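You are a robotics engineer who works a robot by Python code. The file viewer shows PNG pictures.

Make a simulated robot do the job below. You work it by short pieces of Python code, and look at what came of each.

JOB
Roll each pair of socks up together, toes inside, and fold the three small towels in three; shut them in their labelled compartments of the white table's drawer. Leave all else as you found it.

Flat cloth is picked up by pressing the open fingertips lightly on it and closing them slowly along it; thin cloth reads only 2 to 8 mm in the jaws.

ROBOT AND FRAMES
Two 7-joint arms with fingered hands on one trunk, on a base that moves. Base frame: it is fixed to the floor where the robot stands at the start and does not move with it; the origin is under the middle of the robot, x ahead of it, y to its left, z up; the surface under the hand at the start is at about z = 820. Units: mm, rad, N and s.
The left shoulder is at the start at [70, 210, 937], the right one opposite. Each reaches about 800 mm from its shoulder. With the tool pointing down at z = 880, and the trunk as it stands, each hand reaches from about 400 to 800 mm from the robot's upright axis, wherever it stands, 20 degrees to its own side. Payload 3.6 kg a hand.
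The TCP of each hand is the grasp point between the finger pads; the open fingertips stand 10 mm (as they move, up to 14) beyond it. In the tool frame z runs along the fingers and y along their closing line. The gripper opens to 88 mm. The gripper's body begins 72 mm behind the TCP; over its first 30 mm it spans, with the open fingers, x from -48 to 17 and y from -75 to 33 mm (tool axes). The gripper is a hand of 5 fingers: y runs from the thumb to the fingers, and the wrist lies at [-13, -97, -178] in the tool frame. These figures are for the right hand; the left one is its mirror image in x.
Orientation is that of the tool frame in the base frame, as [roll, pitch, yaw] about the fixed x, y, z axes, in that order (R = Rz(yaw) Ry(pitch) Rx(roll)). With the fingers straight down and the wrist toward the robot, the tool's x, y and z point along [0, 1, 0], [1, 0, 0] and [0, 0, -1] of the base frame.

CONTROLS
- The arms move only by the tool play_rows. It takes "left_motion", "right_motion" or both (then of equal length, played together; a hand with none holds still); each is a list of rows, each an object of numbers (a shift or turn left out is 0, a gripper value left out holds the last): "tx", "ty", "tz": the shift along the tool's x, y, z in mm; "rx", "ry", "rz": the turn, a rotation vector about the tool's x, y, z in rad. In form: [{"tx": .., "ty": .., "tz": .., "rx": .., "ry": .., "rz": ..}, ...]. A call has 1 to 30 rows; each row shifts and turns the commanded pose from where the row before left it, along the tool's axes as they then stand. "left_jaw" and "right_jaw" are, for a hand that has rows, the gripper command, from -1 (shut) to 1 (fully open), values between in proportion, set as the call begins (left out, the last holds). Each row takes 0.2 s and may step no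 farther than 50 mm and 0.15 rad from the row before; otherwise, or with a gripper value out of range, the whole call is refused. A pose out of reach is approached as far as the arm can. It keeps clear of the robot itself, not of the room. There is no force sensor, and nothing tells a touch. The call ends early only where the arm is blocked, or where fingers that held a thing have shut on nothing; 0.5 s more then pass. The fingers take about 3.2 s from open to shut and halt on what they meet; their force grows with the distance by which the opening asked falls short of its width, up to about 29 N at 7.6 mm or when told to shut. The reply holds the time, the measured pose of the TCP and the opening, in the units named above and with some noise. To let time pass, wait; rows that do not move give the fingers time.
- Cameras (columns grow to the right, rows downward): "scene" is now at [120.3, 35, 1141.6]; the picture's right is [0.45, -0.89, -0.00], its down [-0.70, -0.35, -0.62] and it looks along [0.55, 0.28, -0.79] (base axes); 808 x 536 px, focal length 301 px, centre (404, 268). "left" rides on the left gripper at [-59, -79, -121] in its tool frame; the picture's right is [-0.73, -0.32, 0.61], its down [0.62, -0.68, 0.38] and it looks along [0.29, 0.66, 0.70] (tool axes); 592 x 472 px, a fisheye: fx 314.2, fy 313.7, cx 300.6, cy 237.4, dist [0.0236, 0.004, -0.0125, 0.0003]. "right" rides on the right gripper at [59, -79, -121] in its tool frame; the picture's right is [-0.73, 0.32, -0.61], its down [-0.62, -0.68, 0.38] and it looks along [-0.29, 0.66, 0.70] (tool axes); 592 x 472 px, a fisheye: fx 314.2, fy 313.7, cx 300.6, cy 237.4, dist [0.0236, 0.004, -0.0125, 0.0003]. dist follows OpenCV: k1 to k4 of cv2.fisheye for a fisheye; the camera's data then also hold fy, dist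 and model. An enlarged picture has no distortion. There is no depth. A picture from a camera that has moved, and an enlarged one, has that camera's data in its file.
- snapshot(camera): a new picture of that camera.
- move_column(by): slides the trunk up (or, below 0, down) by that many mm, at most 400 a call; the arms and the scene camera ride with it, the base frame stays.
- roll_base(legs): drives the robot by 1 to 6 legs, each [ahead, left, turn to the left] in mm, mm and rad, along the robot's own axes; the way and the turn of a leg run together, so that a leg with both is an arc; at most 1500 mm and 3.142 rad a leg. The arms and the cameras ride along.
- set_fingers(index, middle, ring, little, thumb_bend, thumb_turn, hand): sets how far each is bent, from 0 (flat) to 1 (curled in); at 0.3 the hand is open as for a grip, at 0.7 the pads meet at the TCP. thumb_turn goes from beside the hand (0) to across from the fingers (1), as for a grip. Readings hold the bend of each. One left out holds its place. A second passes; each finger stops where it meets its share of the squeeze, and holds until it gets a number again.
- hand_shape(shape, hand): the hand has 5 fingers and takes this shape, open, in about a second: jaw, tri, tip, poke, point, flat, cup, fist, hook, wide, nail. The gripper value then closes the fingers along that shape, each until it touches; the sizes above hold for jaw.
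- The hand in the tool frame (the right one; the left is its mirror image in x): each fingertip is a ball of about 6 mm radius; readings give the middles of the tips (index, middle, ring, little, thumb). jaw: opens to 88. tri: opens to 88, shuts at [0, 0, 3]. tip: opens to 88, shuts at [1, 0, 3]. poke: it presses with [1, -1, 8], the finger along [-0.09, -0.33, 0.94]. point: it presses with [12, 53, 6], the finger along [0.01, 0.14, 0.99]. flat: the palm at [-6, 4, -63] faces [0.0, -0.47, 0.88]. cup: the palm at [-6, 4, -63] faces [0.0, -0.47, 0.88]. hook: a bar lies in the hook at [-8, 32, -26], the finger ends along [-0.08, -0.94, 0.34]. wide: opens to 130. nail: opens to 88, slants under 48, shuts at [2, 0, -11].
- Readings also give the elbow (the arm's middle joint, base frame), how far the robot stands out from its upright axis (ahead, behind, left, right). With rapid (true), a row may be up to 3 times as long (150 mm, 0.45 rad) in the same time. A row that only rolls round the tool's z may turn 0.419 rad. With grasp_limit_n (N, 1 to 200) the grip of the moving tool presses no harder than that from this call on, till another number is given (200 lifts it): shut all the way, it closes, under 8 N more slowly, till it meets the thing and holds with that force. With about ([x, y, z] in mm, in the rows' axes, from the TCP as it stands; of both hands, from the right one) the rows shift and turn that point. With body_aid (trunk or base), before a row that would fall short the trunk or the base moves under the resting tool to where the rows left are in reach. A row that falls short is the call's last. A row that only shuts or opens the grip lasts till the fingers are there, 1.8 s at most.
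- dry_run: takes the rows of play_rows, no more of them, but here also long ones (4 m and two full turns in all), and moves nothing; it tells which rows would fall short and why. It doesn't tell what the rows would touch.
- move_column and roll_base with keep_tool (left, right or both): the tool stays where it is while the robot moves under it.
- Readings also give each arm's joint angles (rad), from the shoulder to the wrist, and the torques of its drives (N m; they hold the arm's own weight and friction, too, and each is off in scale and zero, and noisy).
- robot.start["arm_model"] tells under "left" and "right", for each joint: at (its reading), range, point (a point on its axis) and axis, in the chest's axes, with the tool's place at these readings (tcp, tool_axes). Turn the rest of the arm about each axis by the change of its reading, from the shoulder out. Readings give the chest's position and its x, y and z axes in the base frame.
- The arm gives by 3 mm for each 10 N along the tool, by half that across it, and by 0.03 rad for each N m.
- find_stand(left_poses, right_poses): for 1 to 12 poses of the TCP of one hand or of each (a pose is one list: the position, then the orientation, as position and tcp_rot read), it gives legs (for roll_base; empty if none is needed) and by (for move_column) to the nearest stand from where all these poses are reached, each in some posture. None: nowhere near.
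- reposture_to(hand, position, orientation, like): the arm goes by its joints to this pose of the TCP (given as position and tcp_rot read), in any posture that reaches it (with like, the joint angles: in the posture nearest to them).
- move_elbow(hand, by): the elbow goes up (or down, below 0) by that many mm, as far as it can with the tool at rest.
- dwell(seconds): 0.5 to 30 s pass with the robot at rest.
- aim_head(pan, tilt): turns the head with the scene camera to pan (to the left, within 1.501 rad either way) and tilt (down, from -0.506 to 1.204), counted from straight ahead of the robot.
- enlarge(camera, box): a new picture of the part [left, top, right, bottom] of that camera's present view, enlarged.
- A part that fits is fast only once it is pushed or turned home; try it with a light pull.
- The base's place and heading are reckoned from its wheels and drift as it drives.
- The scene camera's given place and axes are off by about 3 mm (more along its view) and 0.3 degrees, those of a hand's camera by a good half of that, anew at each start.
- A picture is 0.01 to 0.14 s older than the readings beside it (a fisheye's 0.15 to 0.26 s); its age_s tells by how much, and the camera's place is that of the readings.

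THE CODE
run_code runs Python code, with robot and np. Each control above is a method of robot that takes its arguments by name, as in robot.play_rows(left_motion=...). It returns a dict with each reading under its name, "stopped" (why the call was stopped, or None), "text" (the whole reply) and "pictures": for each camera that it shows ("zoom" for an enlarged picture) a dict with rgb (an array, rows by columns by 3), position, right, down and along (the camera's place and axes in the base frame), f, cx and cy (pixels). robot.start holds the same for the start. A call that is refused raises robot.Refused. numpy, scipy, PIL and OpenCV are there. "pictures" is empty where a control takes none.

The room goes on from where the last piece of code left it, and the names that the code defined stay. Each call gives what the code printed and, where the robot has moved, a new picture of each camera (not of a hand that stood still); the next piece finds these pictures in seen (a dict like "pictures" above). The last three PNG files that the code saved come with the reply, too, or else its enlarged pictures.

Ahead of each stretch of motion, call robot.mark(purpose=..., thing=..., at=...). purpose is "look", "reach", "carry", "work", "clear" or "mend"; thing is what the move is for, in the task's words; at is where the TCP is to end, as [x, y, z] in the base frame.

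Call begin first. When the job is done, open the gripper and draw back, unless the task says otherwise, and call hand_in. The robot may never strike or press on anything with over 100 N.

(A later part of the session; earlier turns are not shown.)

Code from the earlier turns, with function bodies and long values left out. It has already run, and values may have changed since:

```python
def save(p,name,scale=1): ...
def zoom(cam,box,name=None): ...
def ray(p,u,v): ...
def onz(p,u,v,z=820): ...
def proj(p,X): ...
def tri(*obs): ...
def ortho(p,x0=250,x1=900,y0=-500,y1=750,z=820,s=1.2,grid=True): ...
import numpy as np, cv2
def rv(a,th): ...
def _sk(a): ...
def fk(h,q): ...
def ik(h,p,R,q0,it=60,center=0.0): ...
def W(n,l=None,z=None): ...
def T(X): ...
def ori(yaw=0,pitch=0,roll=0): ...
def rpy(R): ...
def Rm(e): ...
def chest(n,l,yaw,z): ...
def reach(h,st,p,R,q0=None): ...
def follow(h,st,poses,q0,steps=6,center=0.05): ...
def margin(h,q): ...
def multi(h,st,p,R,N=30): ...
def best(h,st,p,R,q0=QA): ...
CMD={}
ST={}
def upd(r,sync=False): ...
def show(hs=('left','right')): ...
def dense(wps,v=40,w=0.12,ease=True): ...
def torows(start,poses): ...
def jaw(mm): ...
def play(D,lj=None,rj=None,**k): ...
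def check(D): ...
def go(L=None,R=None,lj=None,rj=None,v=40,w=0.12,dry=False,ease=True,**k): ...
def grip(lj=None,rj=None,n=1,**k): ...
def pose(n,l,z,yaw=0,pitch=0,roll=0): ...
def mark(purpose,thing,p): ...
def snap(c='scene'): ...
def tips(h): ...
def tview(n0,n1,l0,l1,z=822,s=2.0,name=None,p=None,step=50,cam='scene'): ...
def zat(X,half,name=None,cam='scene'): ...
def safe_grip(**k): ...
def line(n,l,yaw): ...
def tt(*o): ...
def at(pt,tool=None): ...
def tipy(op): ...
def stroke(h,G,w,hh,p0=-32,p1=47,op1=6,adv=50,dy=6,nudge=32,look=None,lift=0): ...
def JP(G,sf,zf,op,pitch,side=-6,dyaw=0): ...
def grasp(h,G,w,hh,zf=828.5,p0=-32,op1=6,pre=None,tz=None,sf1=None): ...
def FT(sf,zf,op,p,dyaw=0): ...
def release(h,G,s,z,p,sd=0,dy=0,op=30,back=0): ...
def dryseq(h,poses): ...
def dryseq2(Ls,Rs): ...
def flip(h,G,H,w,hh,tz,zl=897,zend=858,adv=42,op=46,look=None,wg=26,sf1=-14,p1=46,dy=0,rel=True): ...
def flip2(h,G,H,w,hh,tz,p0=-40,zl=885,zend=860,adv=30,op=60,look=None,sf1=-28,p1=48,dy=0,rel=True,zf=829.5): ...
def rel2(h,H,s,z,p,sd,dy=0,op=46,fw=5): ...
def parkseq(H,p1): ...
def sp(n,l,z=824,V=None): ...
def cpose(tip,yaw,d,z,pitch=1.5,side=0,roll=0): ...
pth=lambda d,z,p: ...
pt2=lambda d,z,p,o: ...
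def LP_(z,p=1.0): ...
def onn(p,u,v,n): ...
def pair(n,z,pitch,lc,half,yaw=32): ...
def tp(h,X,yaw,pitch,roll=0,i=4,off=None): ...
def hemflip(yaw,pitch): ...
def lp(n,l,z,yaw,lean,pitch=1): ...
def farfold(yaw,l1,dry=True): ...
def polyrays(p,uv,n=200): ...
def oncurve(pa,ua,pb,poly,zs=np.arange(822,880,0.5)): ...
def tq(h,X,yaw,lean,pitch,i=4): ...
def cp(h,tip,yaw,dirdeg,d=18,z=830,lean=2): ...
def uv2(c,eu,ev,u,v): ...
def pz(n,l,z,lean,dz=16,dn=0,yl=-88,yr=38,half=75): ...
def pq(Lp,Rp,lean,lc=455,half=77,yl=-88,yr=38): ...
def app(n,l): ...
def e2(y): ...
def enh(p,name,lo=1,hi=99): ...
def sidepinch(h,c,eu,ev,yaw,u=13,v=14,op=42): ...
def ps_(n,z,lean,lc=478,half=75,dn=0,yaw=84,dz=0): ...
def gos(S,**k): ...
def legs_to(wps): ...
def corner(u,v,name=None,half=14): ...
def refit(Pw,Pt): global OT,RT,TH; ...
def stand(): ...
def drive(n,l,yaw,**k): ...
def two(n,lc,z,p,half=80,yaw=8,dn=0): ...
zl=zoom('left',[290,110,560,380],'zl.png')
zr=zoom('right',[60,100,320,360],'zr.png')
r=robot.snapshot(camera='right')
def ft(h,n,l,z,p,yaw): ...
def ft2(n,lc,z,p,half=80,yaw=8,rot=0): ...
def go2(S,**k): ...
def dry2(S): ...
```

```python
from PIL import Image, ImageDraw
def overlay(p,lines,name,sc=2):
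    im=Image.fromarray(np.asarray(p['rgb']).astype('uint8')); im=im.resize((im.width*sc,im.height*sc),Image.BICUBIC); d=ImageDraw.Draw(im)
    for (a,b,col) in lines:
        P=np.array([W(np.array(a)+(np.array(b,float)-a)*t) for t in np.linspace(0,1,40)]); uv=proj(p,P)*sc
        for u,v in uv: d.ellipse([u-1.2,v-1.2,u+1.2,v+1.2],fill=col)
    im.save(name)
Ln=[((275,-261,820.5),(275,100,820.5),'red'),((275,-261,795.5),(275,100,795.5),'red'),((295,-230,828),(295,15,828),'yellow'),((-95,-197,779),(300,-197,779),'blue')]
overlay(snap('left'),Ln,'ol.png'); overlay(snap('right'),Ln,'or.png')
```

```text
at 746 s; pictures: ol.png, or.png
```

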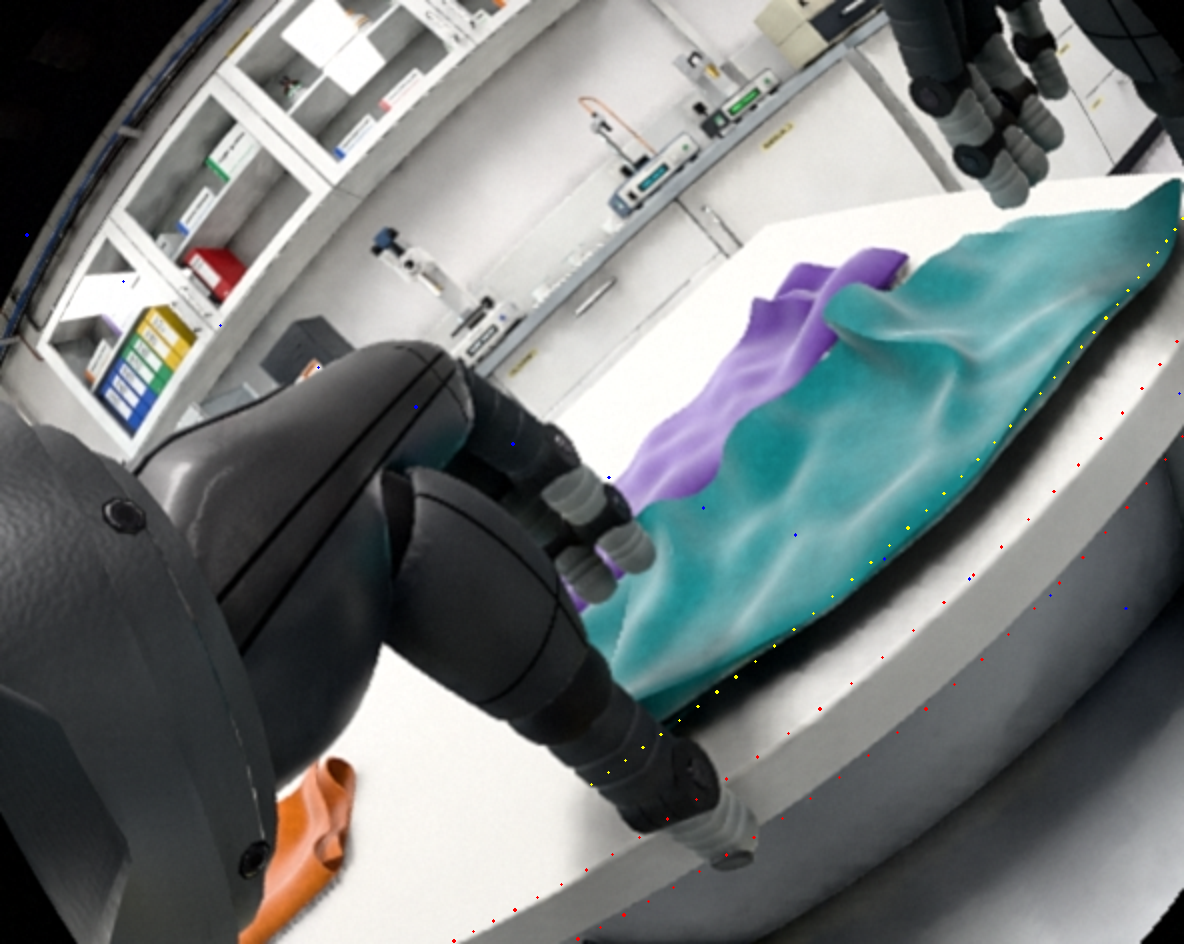

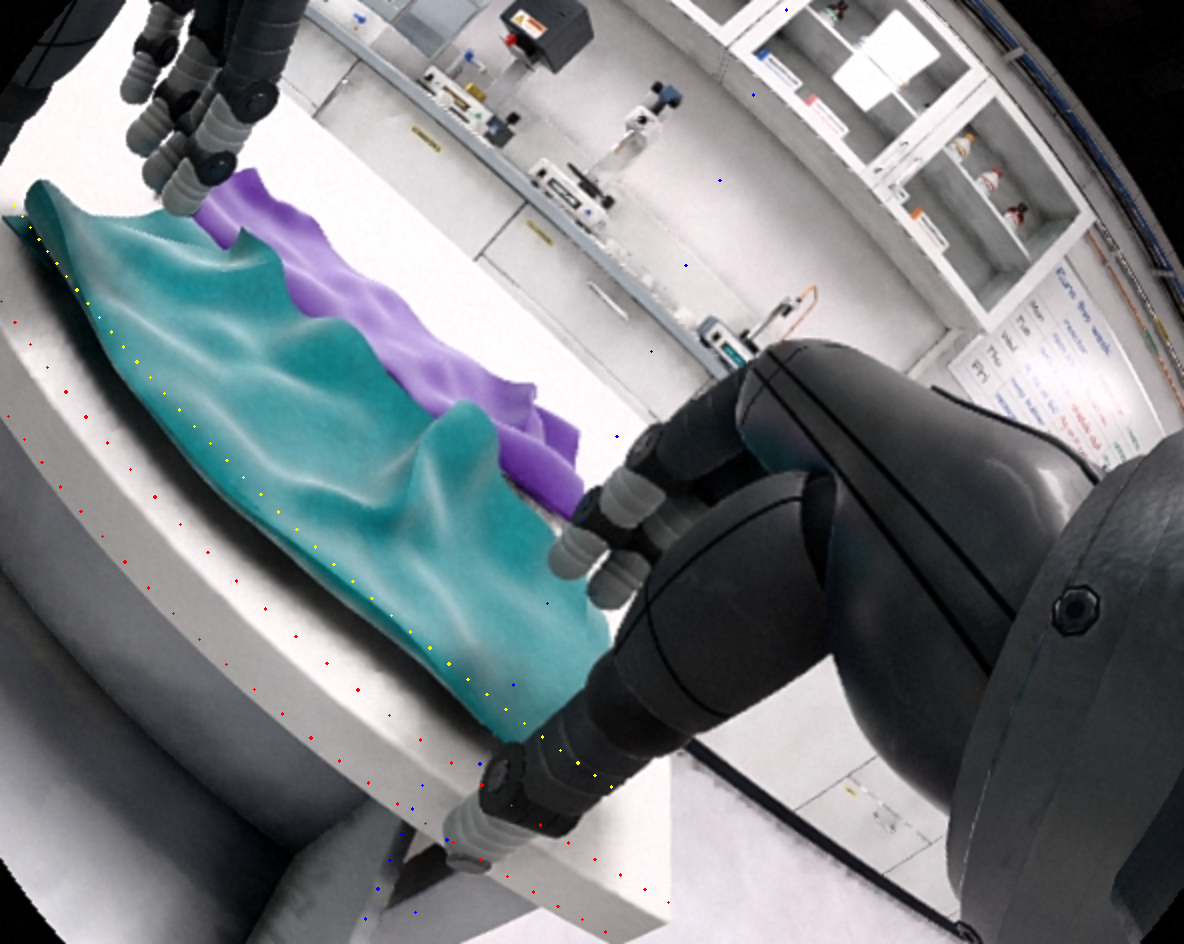

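```python
go2([(318,-107,838,30),(318,-107,827,30)],v=[14,6])
show()
e=[T(ST[h+'_position'])[2]-T(CMD[h][0])[2] for h in ('left','right')]
for h in ('left','right'): print(ST[h+'_fingertips'],tips(h)[:2].tolist())
```

```text
left T [309.2 -28.4 827.2] err [ 0.  -0.6  1.2] rot 0.006 open 59.2 q [ 1.18  0.23 -1.61  1.17 -0.   -0.8   1.57] elb [ -40.  227. 1018.]
right T [ 308.5 -185.   827.4] err [-0.6  1.2  1.4] rot 0.003 open 56.7 q [ 1.03  0.62 -1.36  1.36  0.01 -0.6   1.33] elb [ -93. -391. 1003.]
[[-4.5, 8.5, 3.4], [8.9, 8.7, 3.1], [23.8, 8.9, -0.1], [35.3, 10.1, -10.8], [-1.0, -65.6, -6.0]] [[317.4815806519496, -34.10544189968236, 828.5461298936007], [319.4151832898831, -20.844635384925333, 828.8658038161427]]
[[5.6, 8.3, 3.5], [-9.3, 8.4, 3.2], [-23.6, 9.7, -0.9], [-36.4, 10.6, -10.0], [1.7, -64.1, -3.7]] [[316.5916420070146, -178.22904169985293, 828.5367301539281], [318.6348760517525, -192.98842151627065, 828.8464107525202]]
at 747 s; pictures: scene, right, left
```

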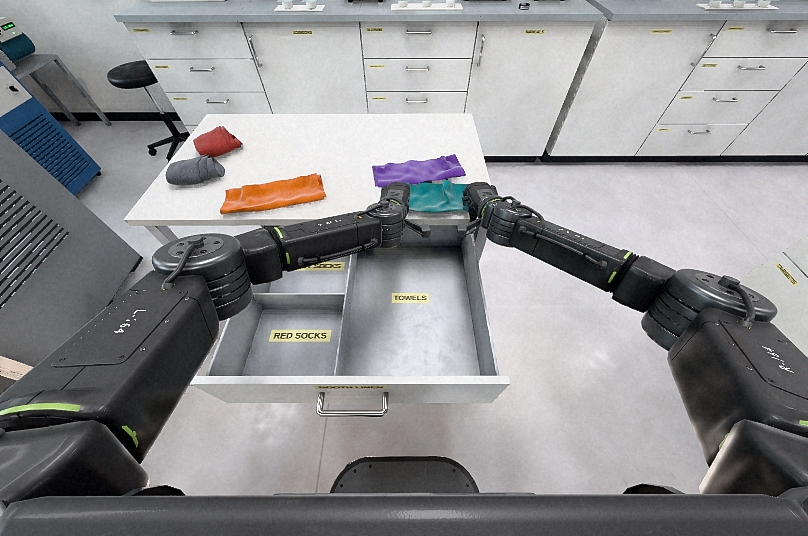

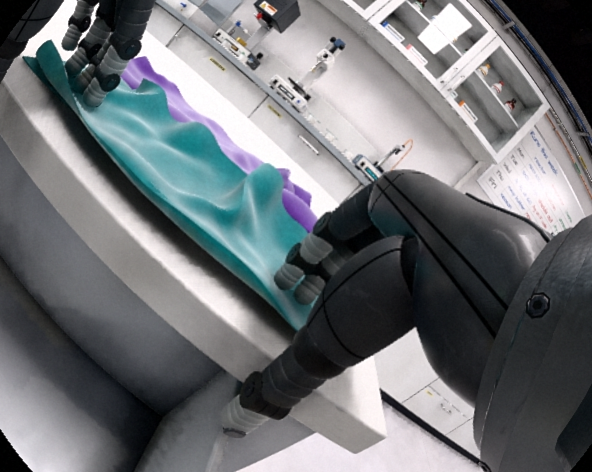

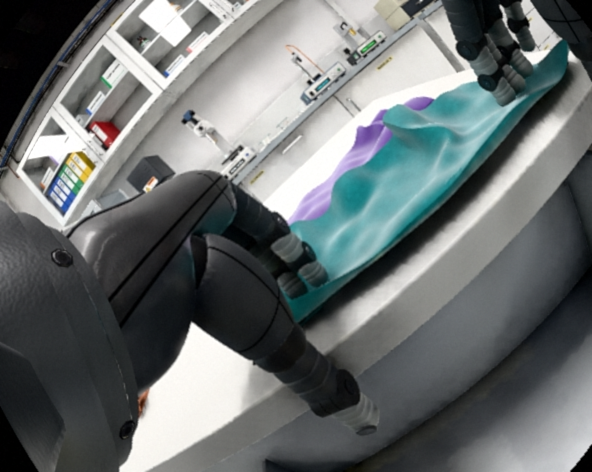

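```python
mark('work','teal towel',ft2(275,-44,827,45)[1])
go2([(304,-100,826.7,31),(288,-70,826.7,37),(275,-44,826.7,45)],v=10)
show()
for h in ('left','right'): print(ST[h+'_fingertips'],tips(h)[[0,1,4]].round(1).tolist())
```

```text
left T [266.4  34.  823.9] err [-0.2 -1.1  0.4] rot 0.005 open 60.5 q [ 1.04  0.48 -1.62  1.47 -0.54 -0.92  1.88] elb [-77. 302. 988.]
right T [ 266.3 -122.2  825. ] err [-0.4  0.9  1.5] rot 0.002 open 57.3 q [ 0.76  0.53 -1.2   1.51 -0.61 -0.74  1.61] elb [-125. -369.  940.]
[[-5.0, 10.5, 3.6], [9.3, 9.7, 3.7], [23.8, 8.9, -0.1], [35.3, 10.1, -10.8], [-1.0, -65.6, -6.0]] [[275.6, 27.6, 828.8], [277.1, 41.9, 828.2], [216.3, 40.2, 781.6]]
[[5.6, 8.3, 3.5], [-9.3, 8.4, 3.2], [-23.6, 9.7, -0.9], [-36.4, 10.6, -10.0], [1.0, -63.2, -5.3]] [[273.8, -115.5, 828.4], [275.7, -130.3, 828.7], [218.1, -128.0, 784.1]]
at 750 s; pictures: scene, right, left
```

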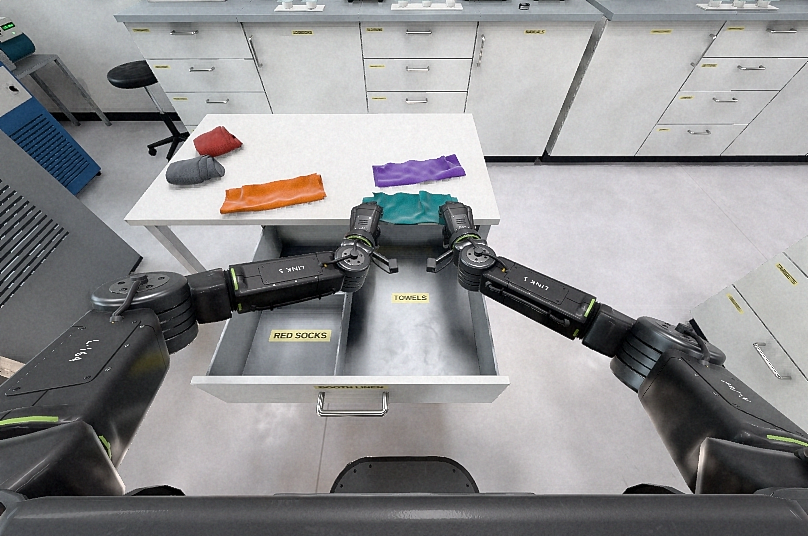

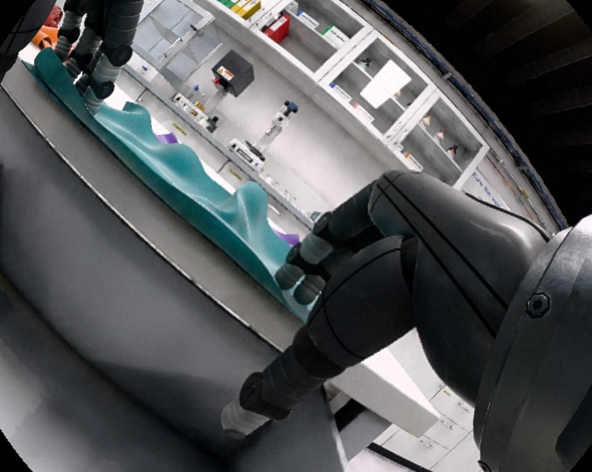

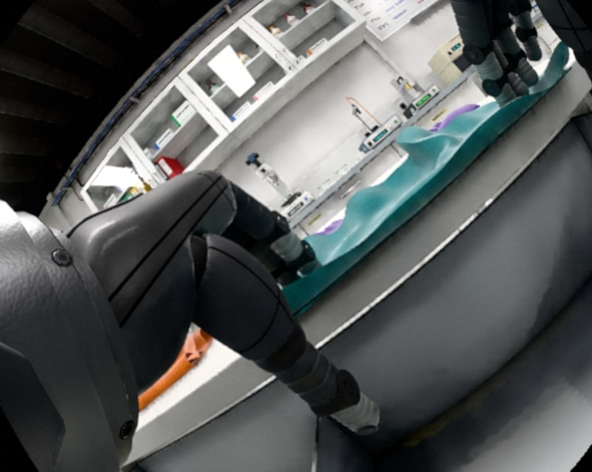

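```python
zs=zoom('scene',[350,175,470,255],'zs.png'); zl=zoom('left',[250,180,410,340],'zl.png'); zr=zoom('right',[190,190,350,350],'zr.png')
for u,v in [(400,328),(300,328),(520,328)]: print(T(onz(zs,u,v,826)).round(1))
```

```text
[252.9 -39.7 826. ]
[253.  -4. 826.]
[252.8 -82.6 826. ]
at 750 s; pictures: zs.png, zl.png, zr.png
```

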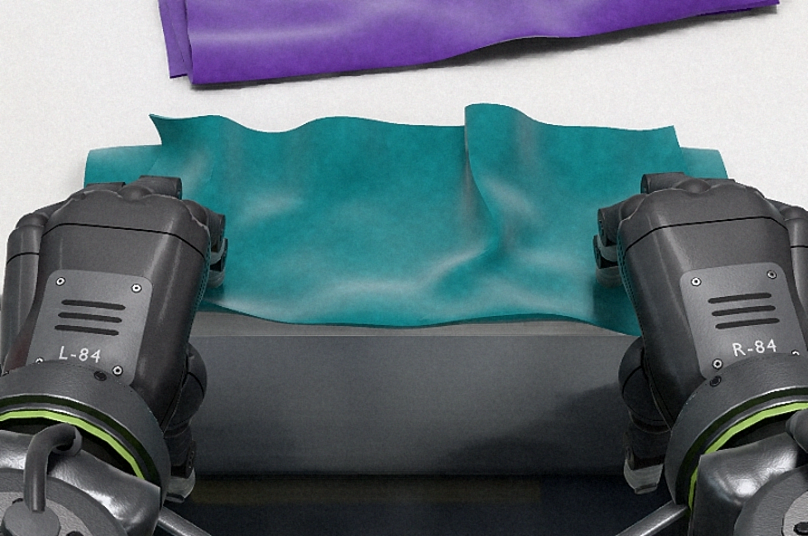

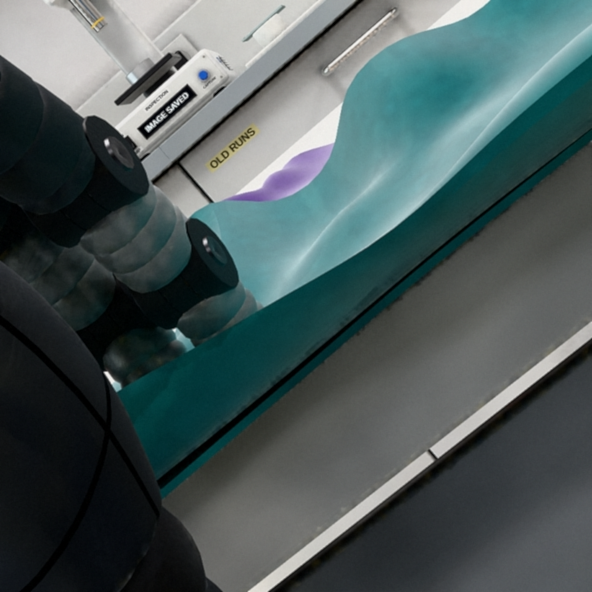

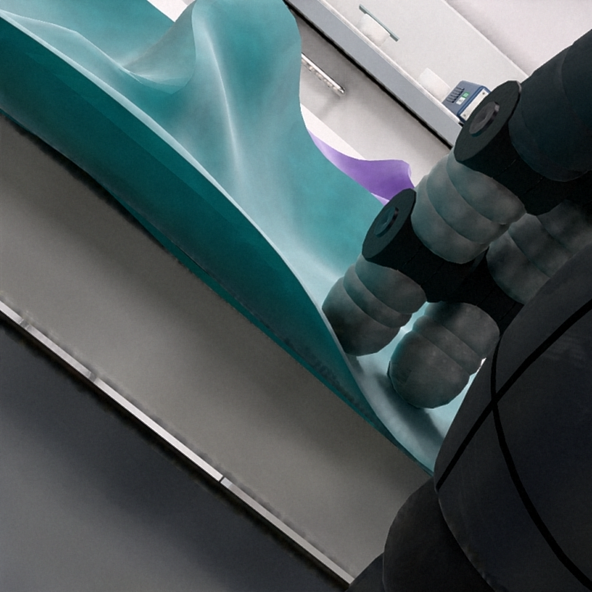

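```python
Ln=[((272,-170,820.5),(272,90,820.5),'red'),((272,-170,795.5),(272,90,795.5),'red'),((262,-170,821),(262,90,821),'yellow'),((252,-170,821),(252,90,821),'cyan')]
zl=zoom('left',[230,120,500,390]); zr=zoom('right',[120,130,380,390])
overlay(zs,Ln,'os.png',1); overlay(zl,Ln,'ol.png',2); overlay(zr,Ln,'or.png',2)
```

```text
at 750 s; pictures: os.png, ol.png, or.png
```

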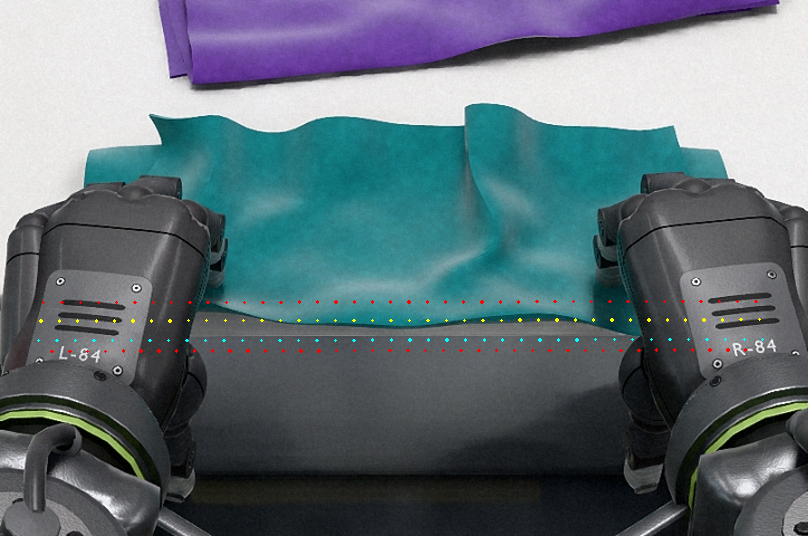

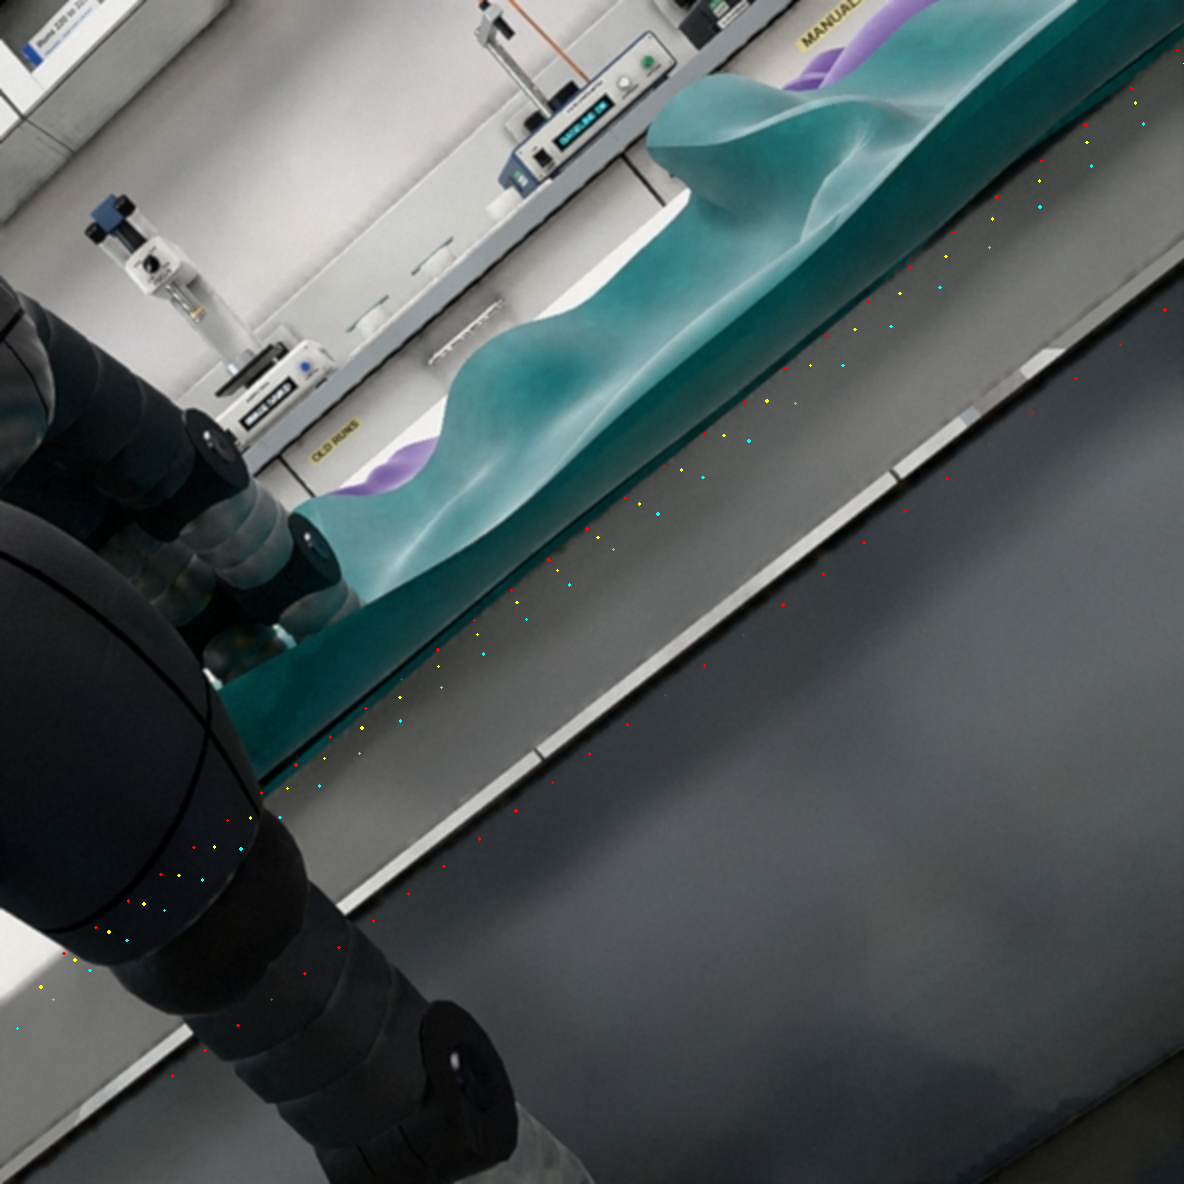

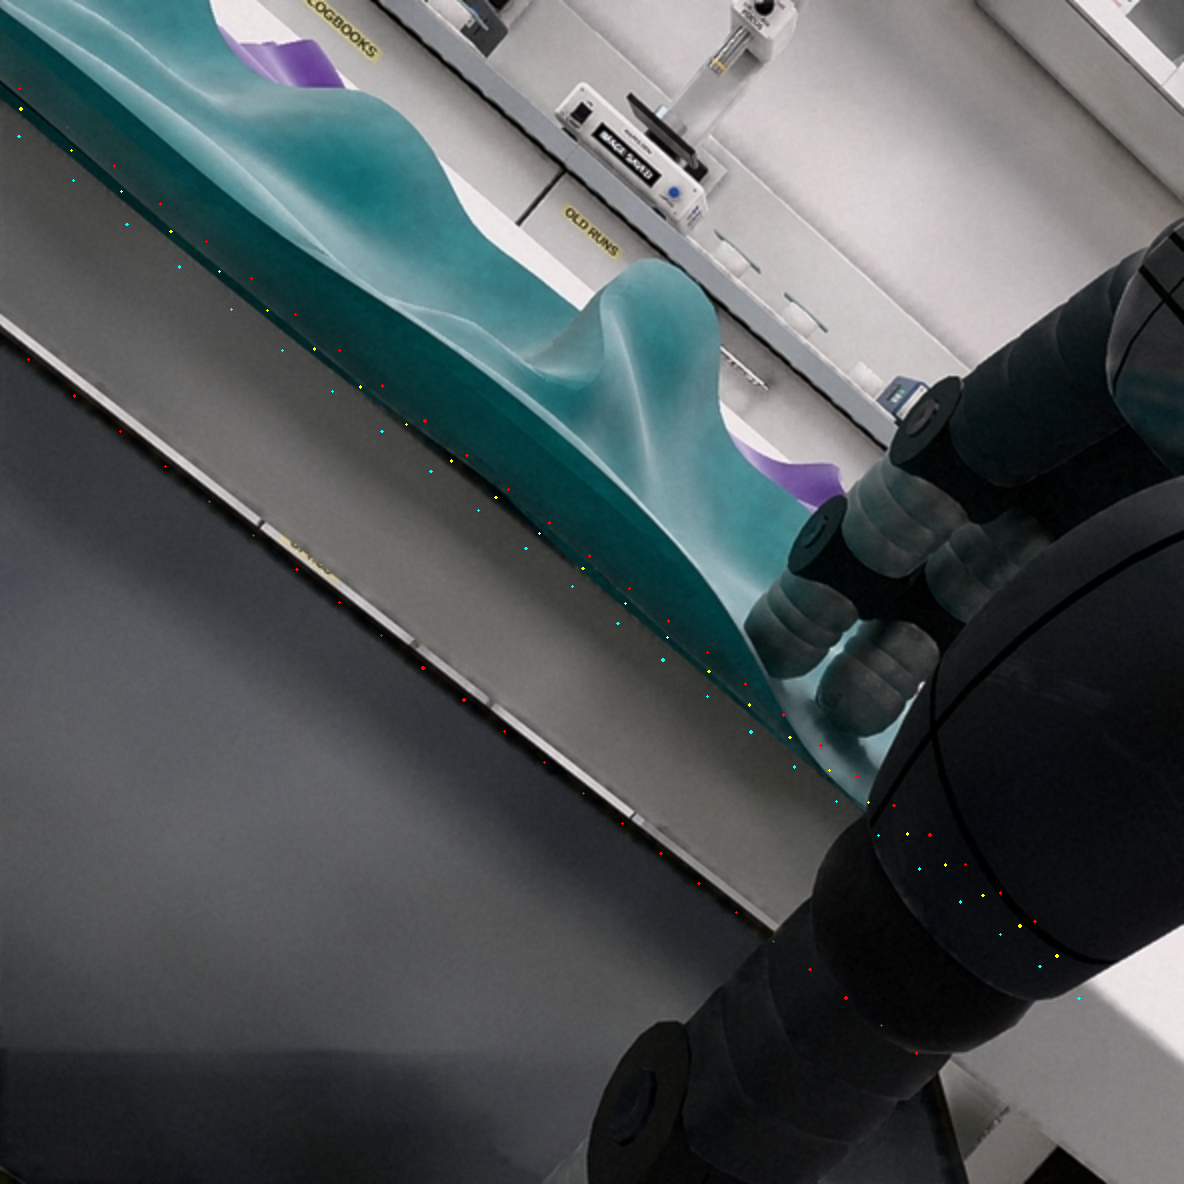

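```python
go2([(278,-44,836,44),(288,-44,836,42),(289,-44,826.7,42),(275,-44,826.7,45)],v=7)
zs=zoom('scene',[350,175,470,255]); overlay(zs,Ln,'os.png',1)
for h in ('left','right'): print(ST[h+'_fingertips'],tips(h)[[0,1,4]].round(1).tolist())
```

```text
[[-5.0, 10.5, 3.6], [9.3, 9.7, 3.7], [23.8, 8.9, -0.1], [35.3, 10.1, -10.8], [-1.0, -65.6, -6.0]] [[276.4, 28.3, 828.9], [277.9, 42.6, 828.3], [217.1, 40.8, 781.7]]
[[5.6, 8.3, 3.5], [-9.3, 8.4, 3.2], [-23.6, 9.7, -0.9], [-36.4, 10.6, -10.0], [1.0, -63.2, -5.3]] [[273.6, -115.4, 828.2], [275.6, -130.2, 828.5], [218.1, -127.9, 783.8]]
at 752 s; pictures: scene, os.png
```

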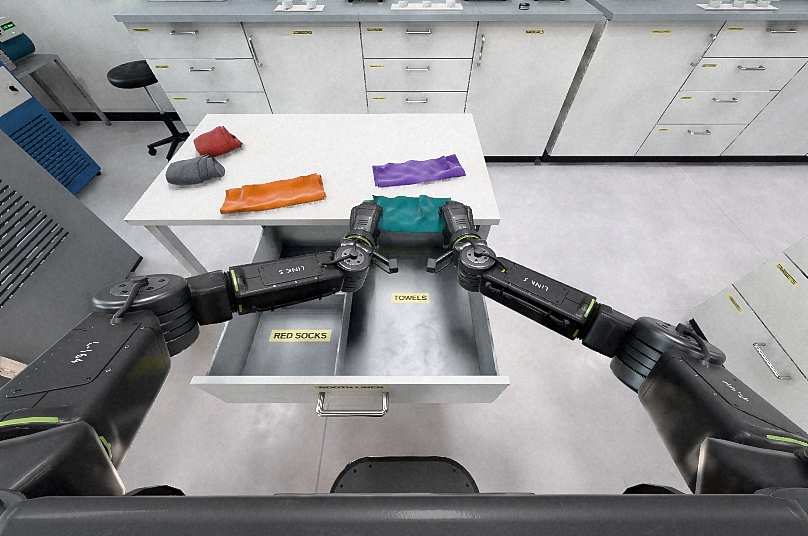

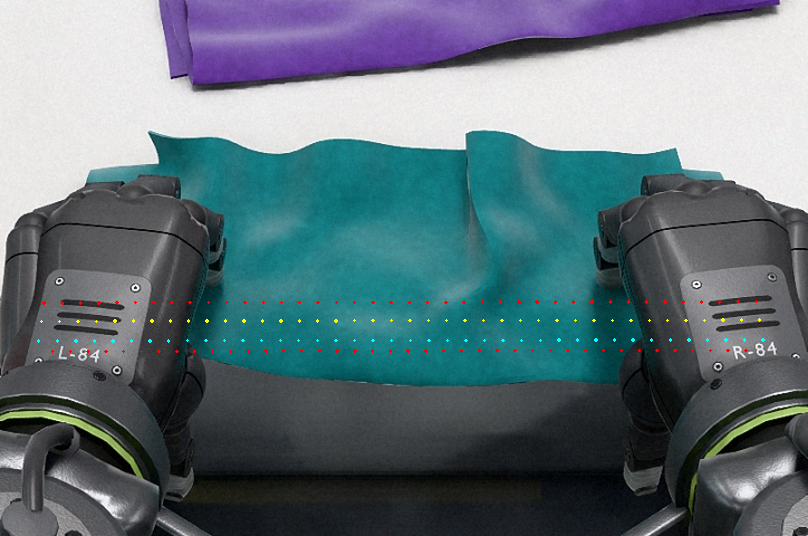

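```python
pl=snap('left'); pr=snap('right'); overlay(pl,Ln,'ol.png',2); overlay(pr,Ln,'or.png',2)
```

```text
at 752 s; pictures: ol.png, or.png
```

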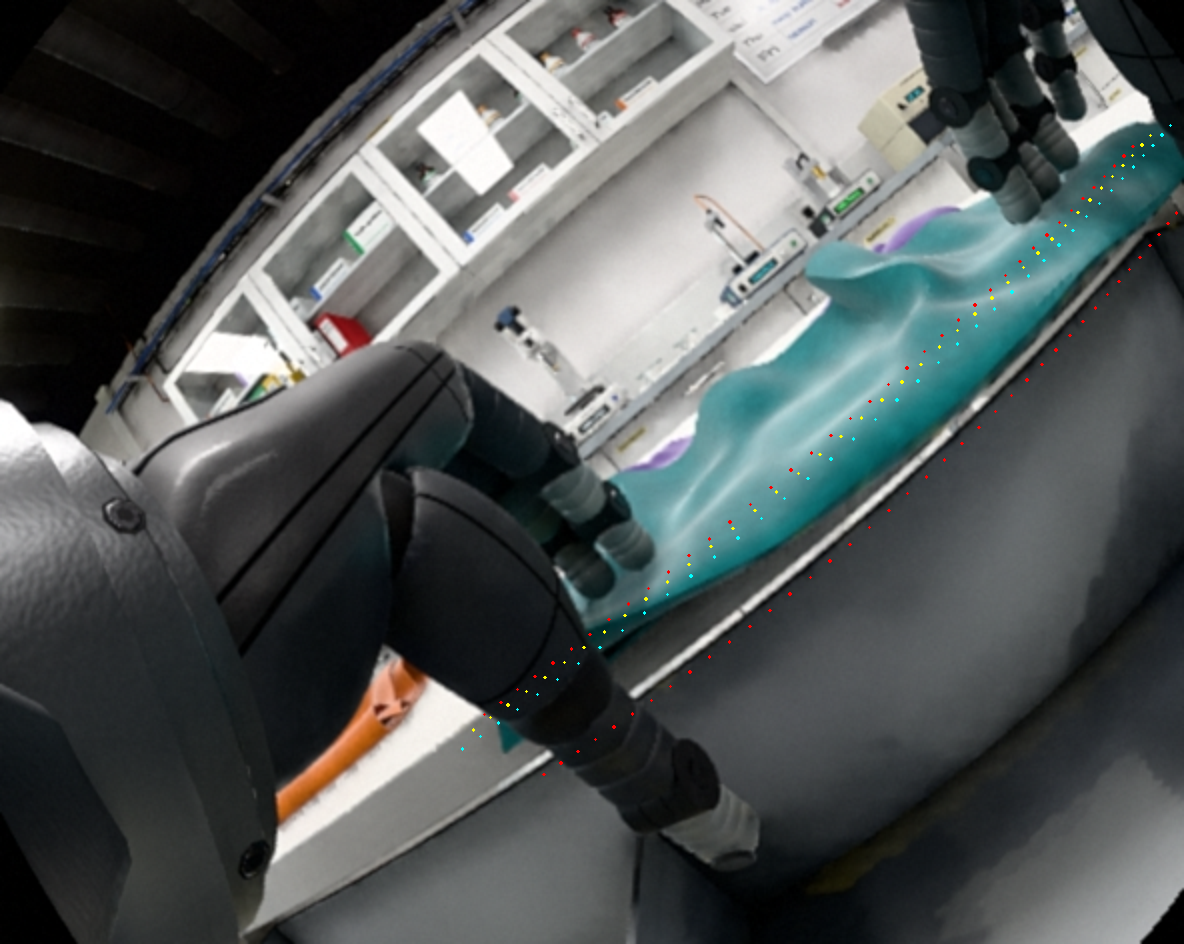

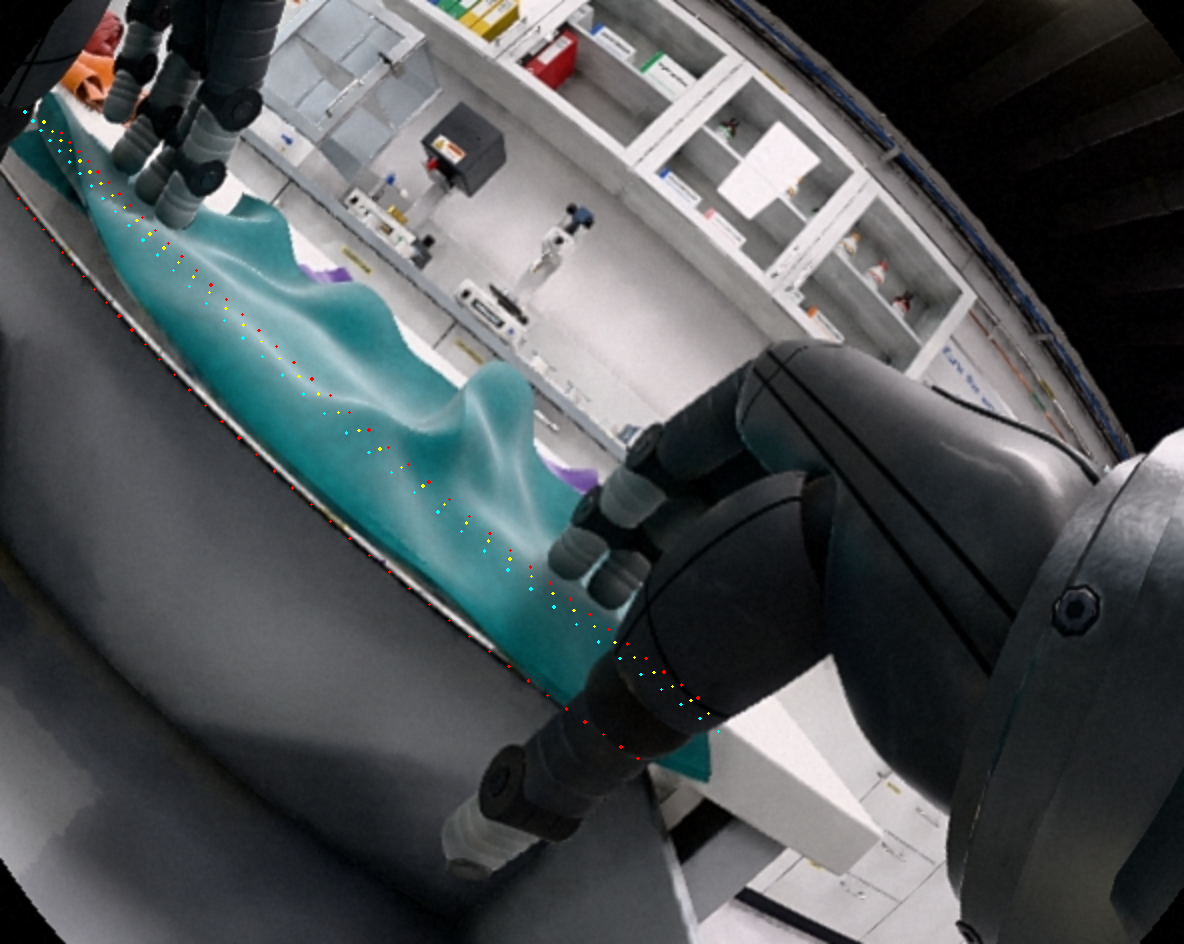

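```python
for (u,v,p) in [(620,383,pr),(215,362,pl)]:
    for z in (825,820,815,810,805,800):
        X=onz(zs,u,v,z); print(z,T(X).round(1),(proj(p,X)*2).round())
print(dry2([(274,-44,826.7,58,80,5)]))
```

```text
825 [ 226.9 -116.2  825. ] [570. 634.]
820 [ 231.7 -117.1  820. ] [555. 646.]
815 [ 236.5 -118.   815. ] [542. 657.]
810 [ 241.3 -118.9  810. ] [530. 666.]
805 [ 246.1 -119.7  805. ] [519. 675.]
800 [ 250.9 -120.6  800. ] [509. 684.]
825 [237.5  25.9 825. ] [645. 610.]
820 [242.4  26.4 820. ] [660. 621.]
815 [247.3  26.9 815. ] [673. 631.]
810 [252.2  27.4 810. ] [685. 640.]
805 [257.1  27.9 805. ] [696. 649.]
800 [262.   28.4 800. ] [706. 657.]
every row is in reach
at 752 s; pictures: scene
```

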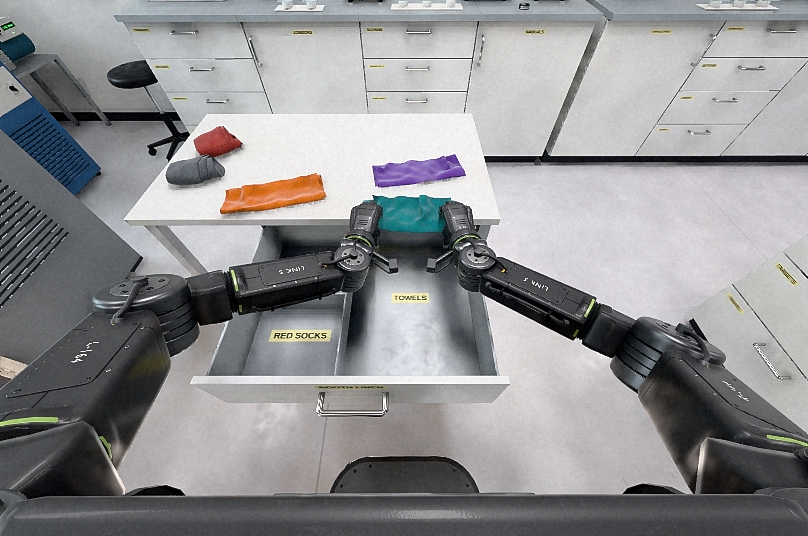

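```python
go2([(274,-44,826.8,55,80,7)],v=10,w=0.06)
for h in ('left','right'):
    upd(robot.set_fingers(thumb_bend=0.8,hand=h)); print(ST[h+'_bend'],ST[h+'_fingertips'],ST[h+'_opening'])
show()
```

```text
[0.65, 0.65, 0.68, 0.68, 0.62, 1.0] [[-5.0, 10.5, 3.6], [9.3, 9.7, 3.7], [23.8, 8.9, -0.1], [35.3, 10.1, -10.8], [1.0, -13.1, 1.9]] 9.2
[0.66, 0.66, 0.67, 0.67, 0.73, 1.0] [[4.8, 10.0, 4.5], [-9.0, 10.0, 4.1], [-23.1, 8.8, 1.0], [-36.4, 10.6, -10.0], [-0.2, -4.0, 1.0]] 0.2
left T [266.1  34.7 822.6] err [-0.3 -0.2  0.3] rot 0.001 open 0.4 q [ 0.96  0.45 -1.62  1.39 -0.82 -1.    2.05] elb [-85. 291. 968.]
right T [ 266.  -122.3  823.8] err [-0.4  0.6  1.5] rot 0.004 open 0.2 q [ 0.67  0.49 -1.15  1.43 -1.02 -0.74  1.89] elb [-139. -356.  919.]
at 757 s; pictures: scene, right, left
```

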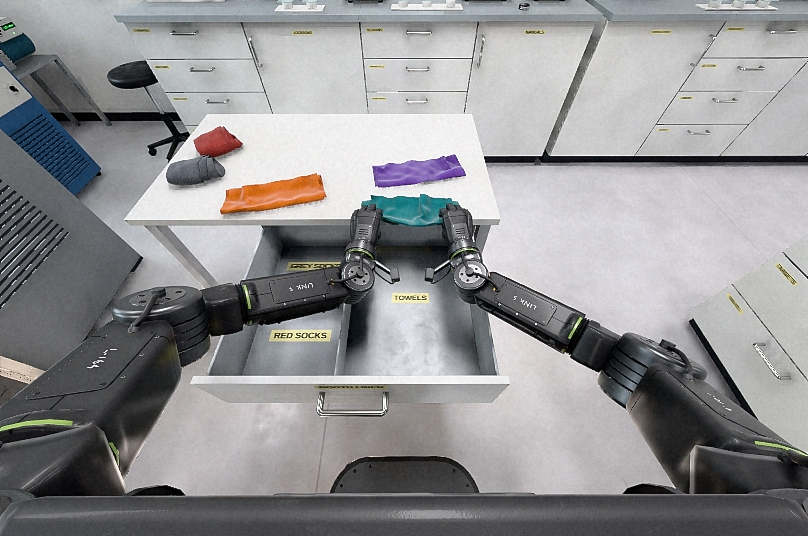

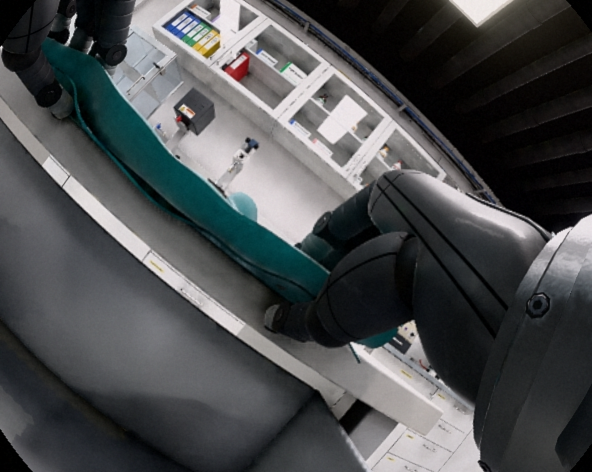

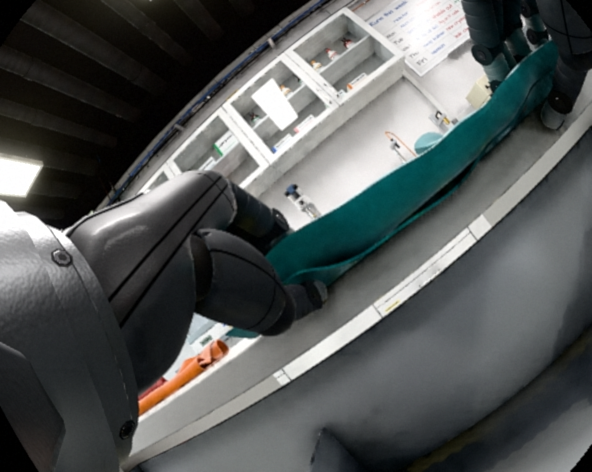

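```python
mark('carry','teal towel',ft2(205,-44,675,5)[1])
go2([(268,-44,834,53,80,7),(235,-44,852,42,80,8)],v=[6,12])
for h in ('left','right'): print(ST[h+'_bend'],ST[h+'_fingertips'],ST[h+'_opening'])
show()
```

```text
[0.61, 0.64, 0.68, 0.68, 0.74, 1.0] [[-5.9, 14.1, 5.0], [8.7, 11.0, 4.8], [23.2, 8.7, 0.2], [35.3, 10.1, -10.8], [-1.3, 0.0, -0.6]] 0.0
[0.6, 0.64, 0.67, 0.67, 0.73, 1.0] [[6.6, 15.1, 5.1], [-8.5, 12.3, 5.1], [-23.1, 8.8, 1.0], [-36.4, 10.6, -10.0], [2.7, 2.9, -1.5]] 0.0
left T [226.6  34.9 848.1] err [ 0.1 -0.2 -1.1] rot 0.006 open 0.0 q [ 1.04  0.58 -1.59  1.72 -0.41 -1.04  1.72] elb [-87. 328. 996.]
right T [ 226.5 -123.   849.7] err [-0.   0.2  0.5] rot 0.005 open 0.0 q [ 0.75  0.63 -1.2   1.76 -0.45 -0.88  1.48] elb [-137. -396.  949.]
at 759 s; pictures: scene, right, left
```

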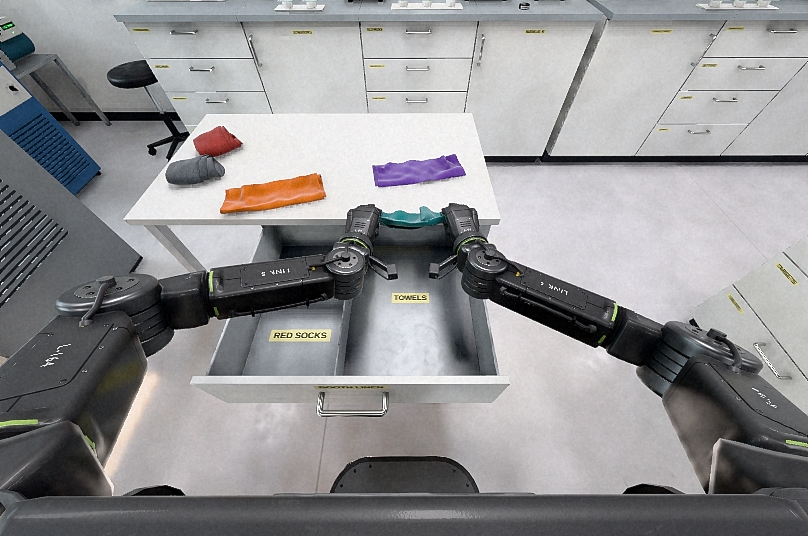

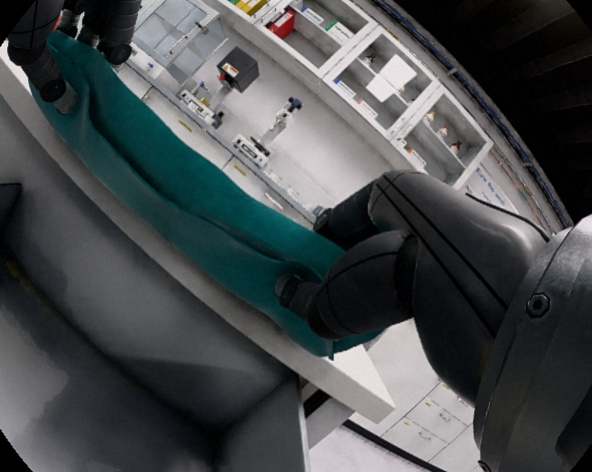

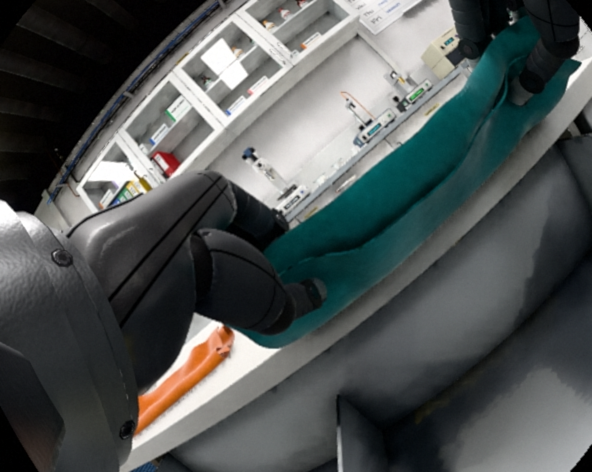

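```python
S=[(200,-44,848,38),(195,-44,810,34),(235,-44,760,32),(255,-44,735,30)]
print(dry2(S+[(245,-44,691,20)]))
go2(S,v=22)
for h in ('left','right'): print(ST[h+'_fingertips'][0],ST[h+'_fingertips'][4])
show()
zs=zoom('scene',[330,200,510,320],'zs.png')
```

```text
every row is in reach
[-5.9, 14.1, 5.0] [-1.3, 0.0, -0.6]
[6.6, 15.1, 5.1] [2.7, 2.9, -1.5]
left T [246.1  35.6 733.2] err [-0.   0.4 -0.8] rot 0.008 open 0.0 q [ 0.97  0.43 -1.63  1.33 -0.33 -0.81  1.78] elb [-83. 284. 968.]
right T [ 245.1 -123.   734.5] err [-1.   0.3  0.5] rot 0.005 open 0.0 q [ 0.74  0.49 -1.26  1.38 -0.36 -0.69  1.48] elb [-125. -356.  931.]
at 762 s; pictures: scene, right, left, zs.png
```

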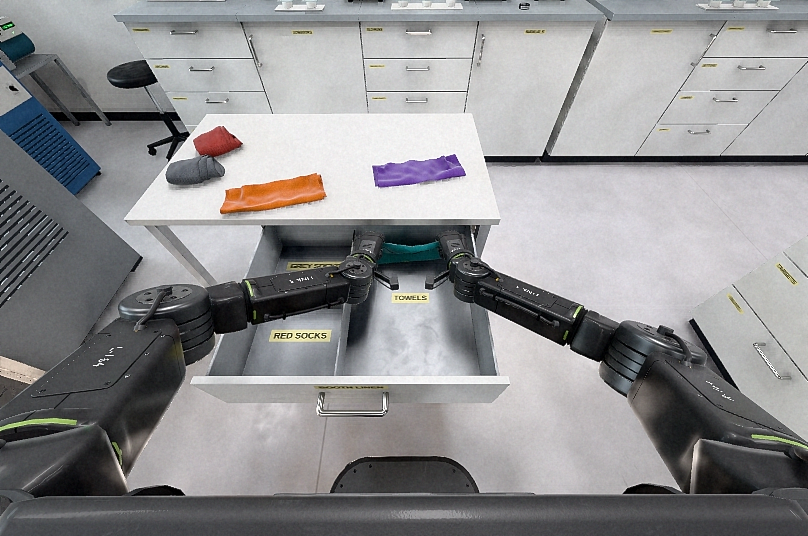

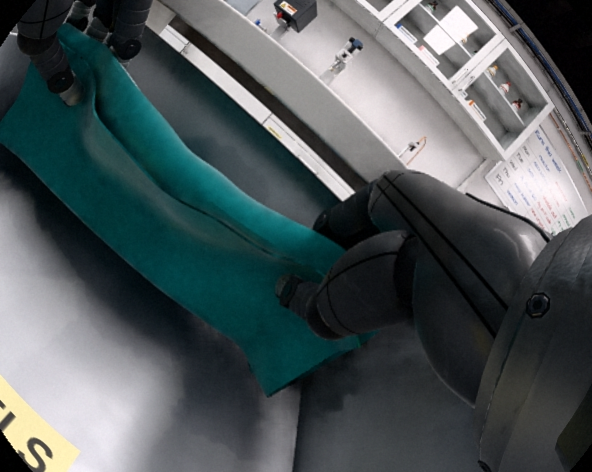

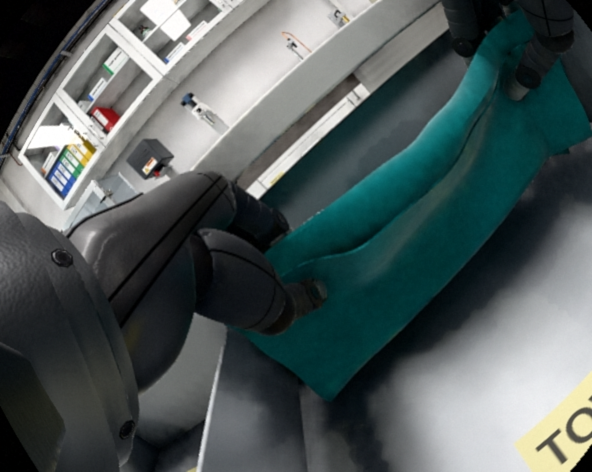

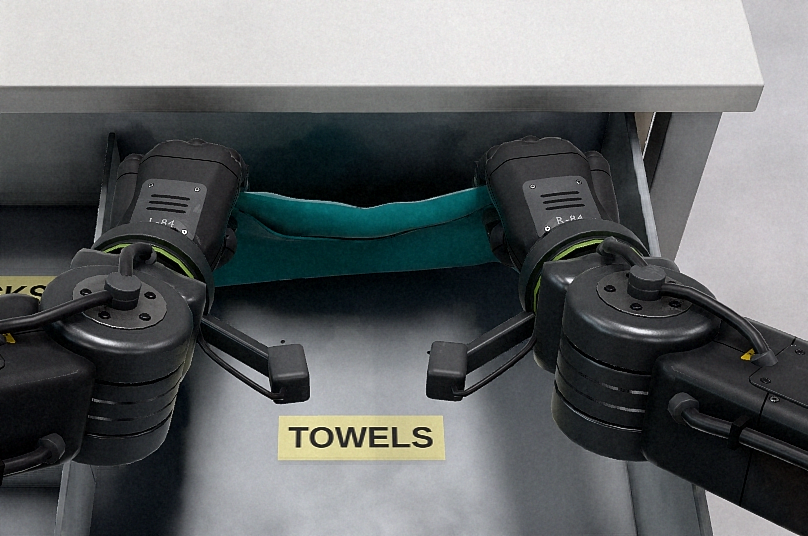

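```python
for u,v in [(370,272),(250,283),(490,262)]: print([T(onz(zs,u,v,z)).round(0).tolist() for z in (665,675)])
pl=snap('left'); pr=snap('right')
print(tt((pl,330,402),(pr,2,143)))
go2([(257,-44,728,30),(243,-44,715,28),(232,-44,701,24),(236,-44,691,20)],v=8)
show()
zs=zoom('scene',[330,200,510,320],'zs.png')
```

```text
[[268.0, -51.0, 665.0], [260.0, -50.0, 675.0]]
[[259.0, 26.0, 665.0], [251.0, 25.0, 675.0]]
[[276.0, -128.0, 665.0], [268.0, -126.0, 675.0]]
(array([243.3,  77.7, 669.9]), [0.9, 0.9])
left T [227.2  34.9 691. ] err [ 0.1 -0.3 -0.6] rot 0.006 open 0.0 q [ 0.98  0.39 -1.68  1.26 -0.1  -0.76  1.67] elb [-80. 274. 967.]
right T [ 227.  -123.   692.6] err [-0.1  0.2  1. ] rot 0.004 open 0.0 q [ 0.76  0.46 -1.32  1.31 -0.14 -0.7   1.36] elb [-120. -348.  932.]
at 764 s; pictures: scene, right, left, zs.png
```

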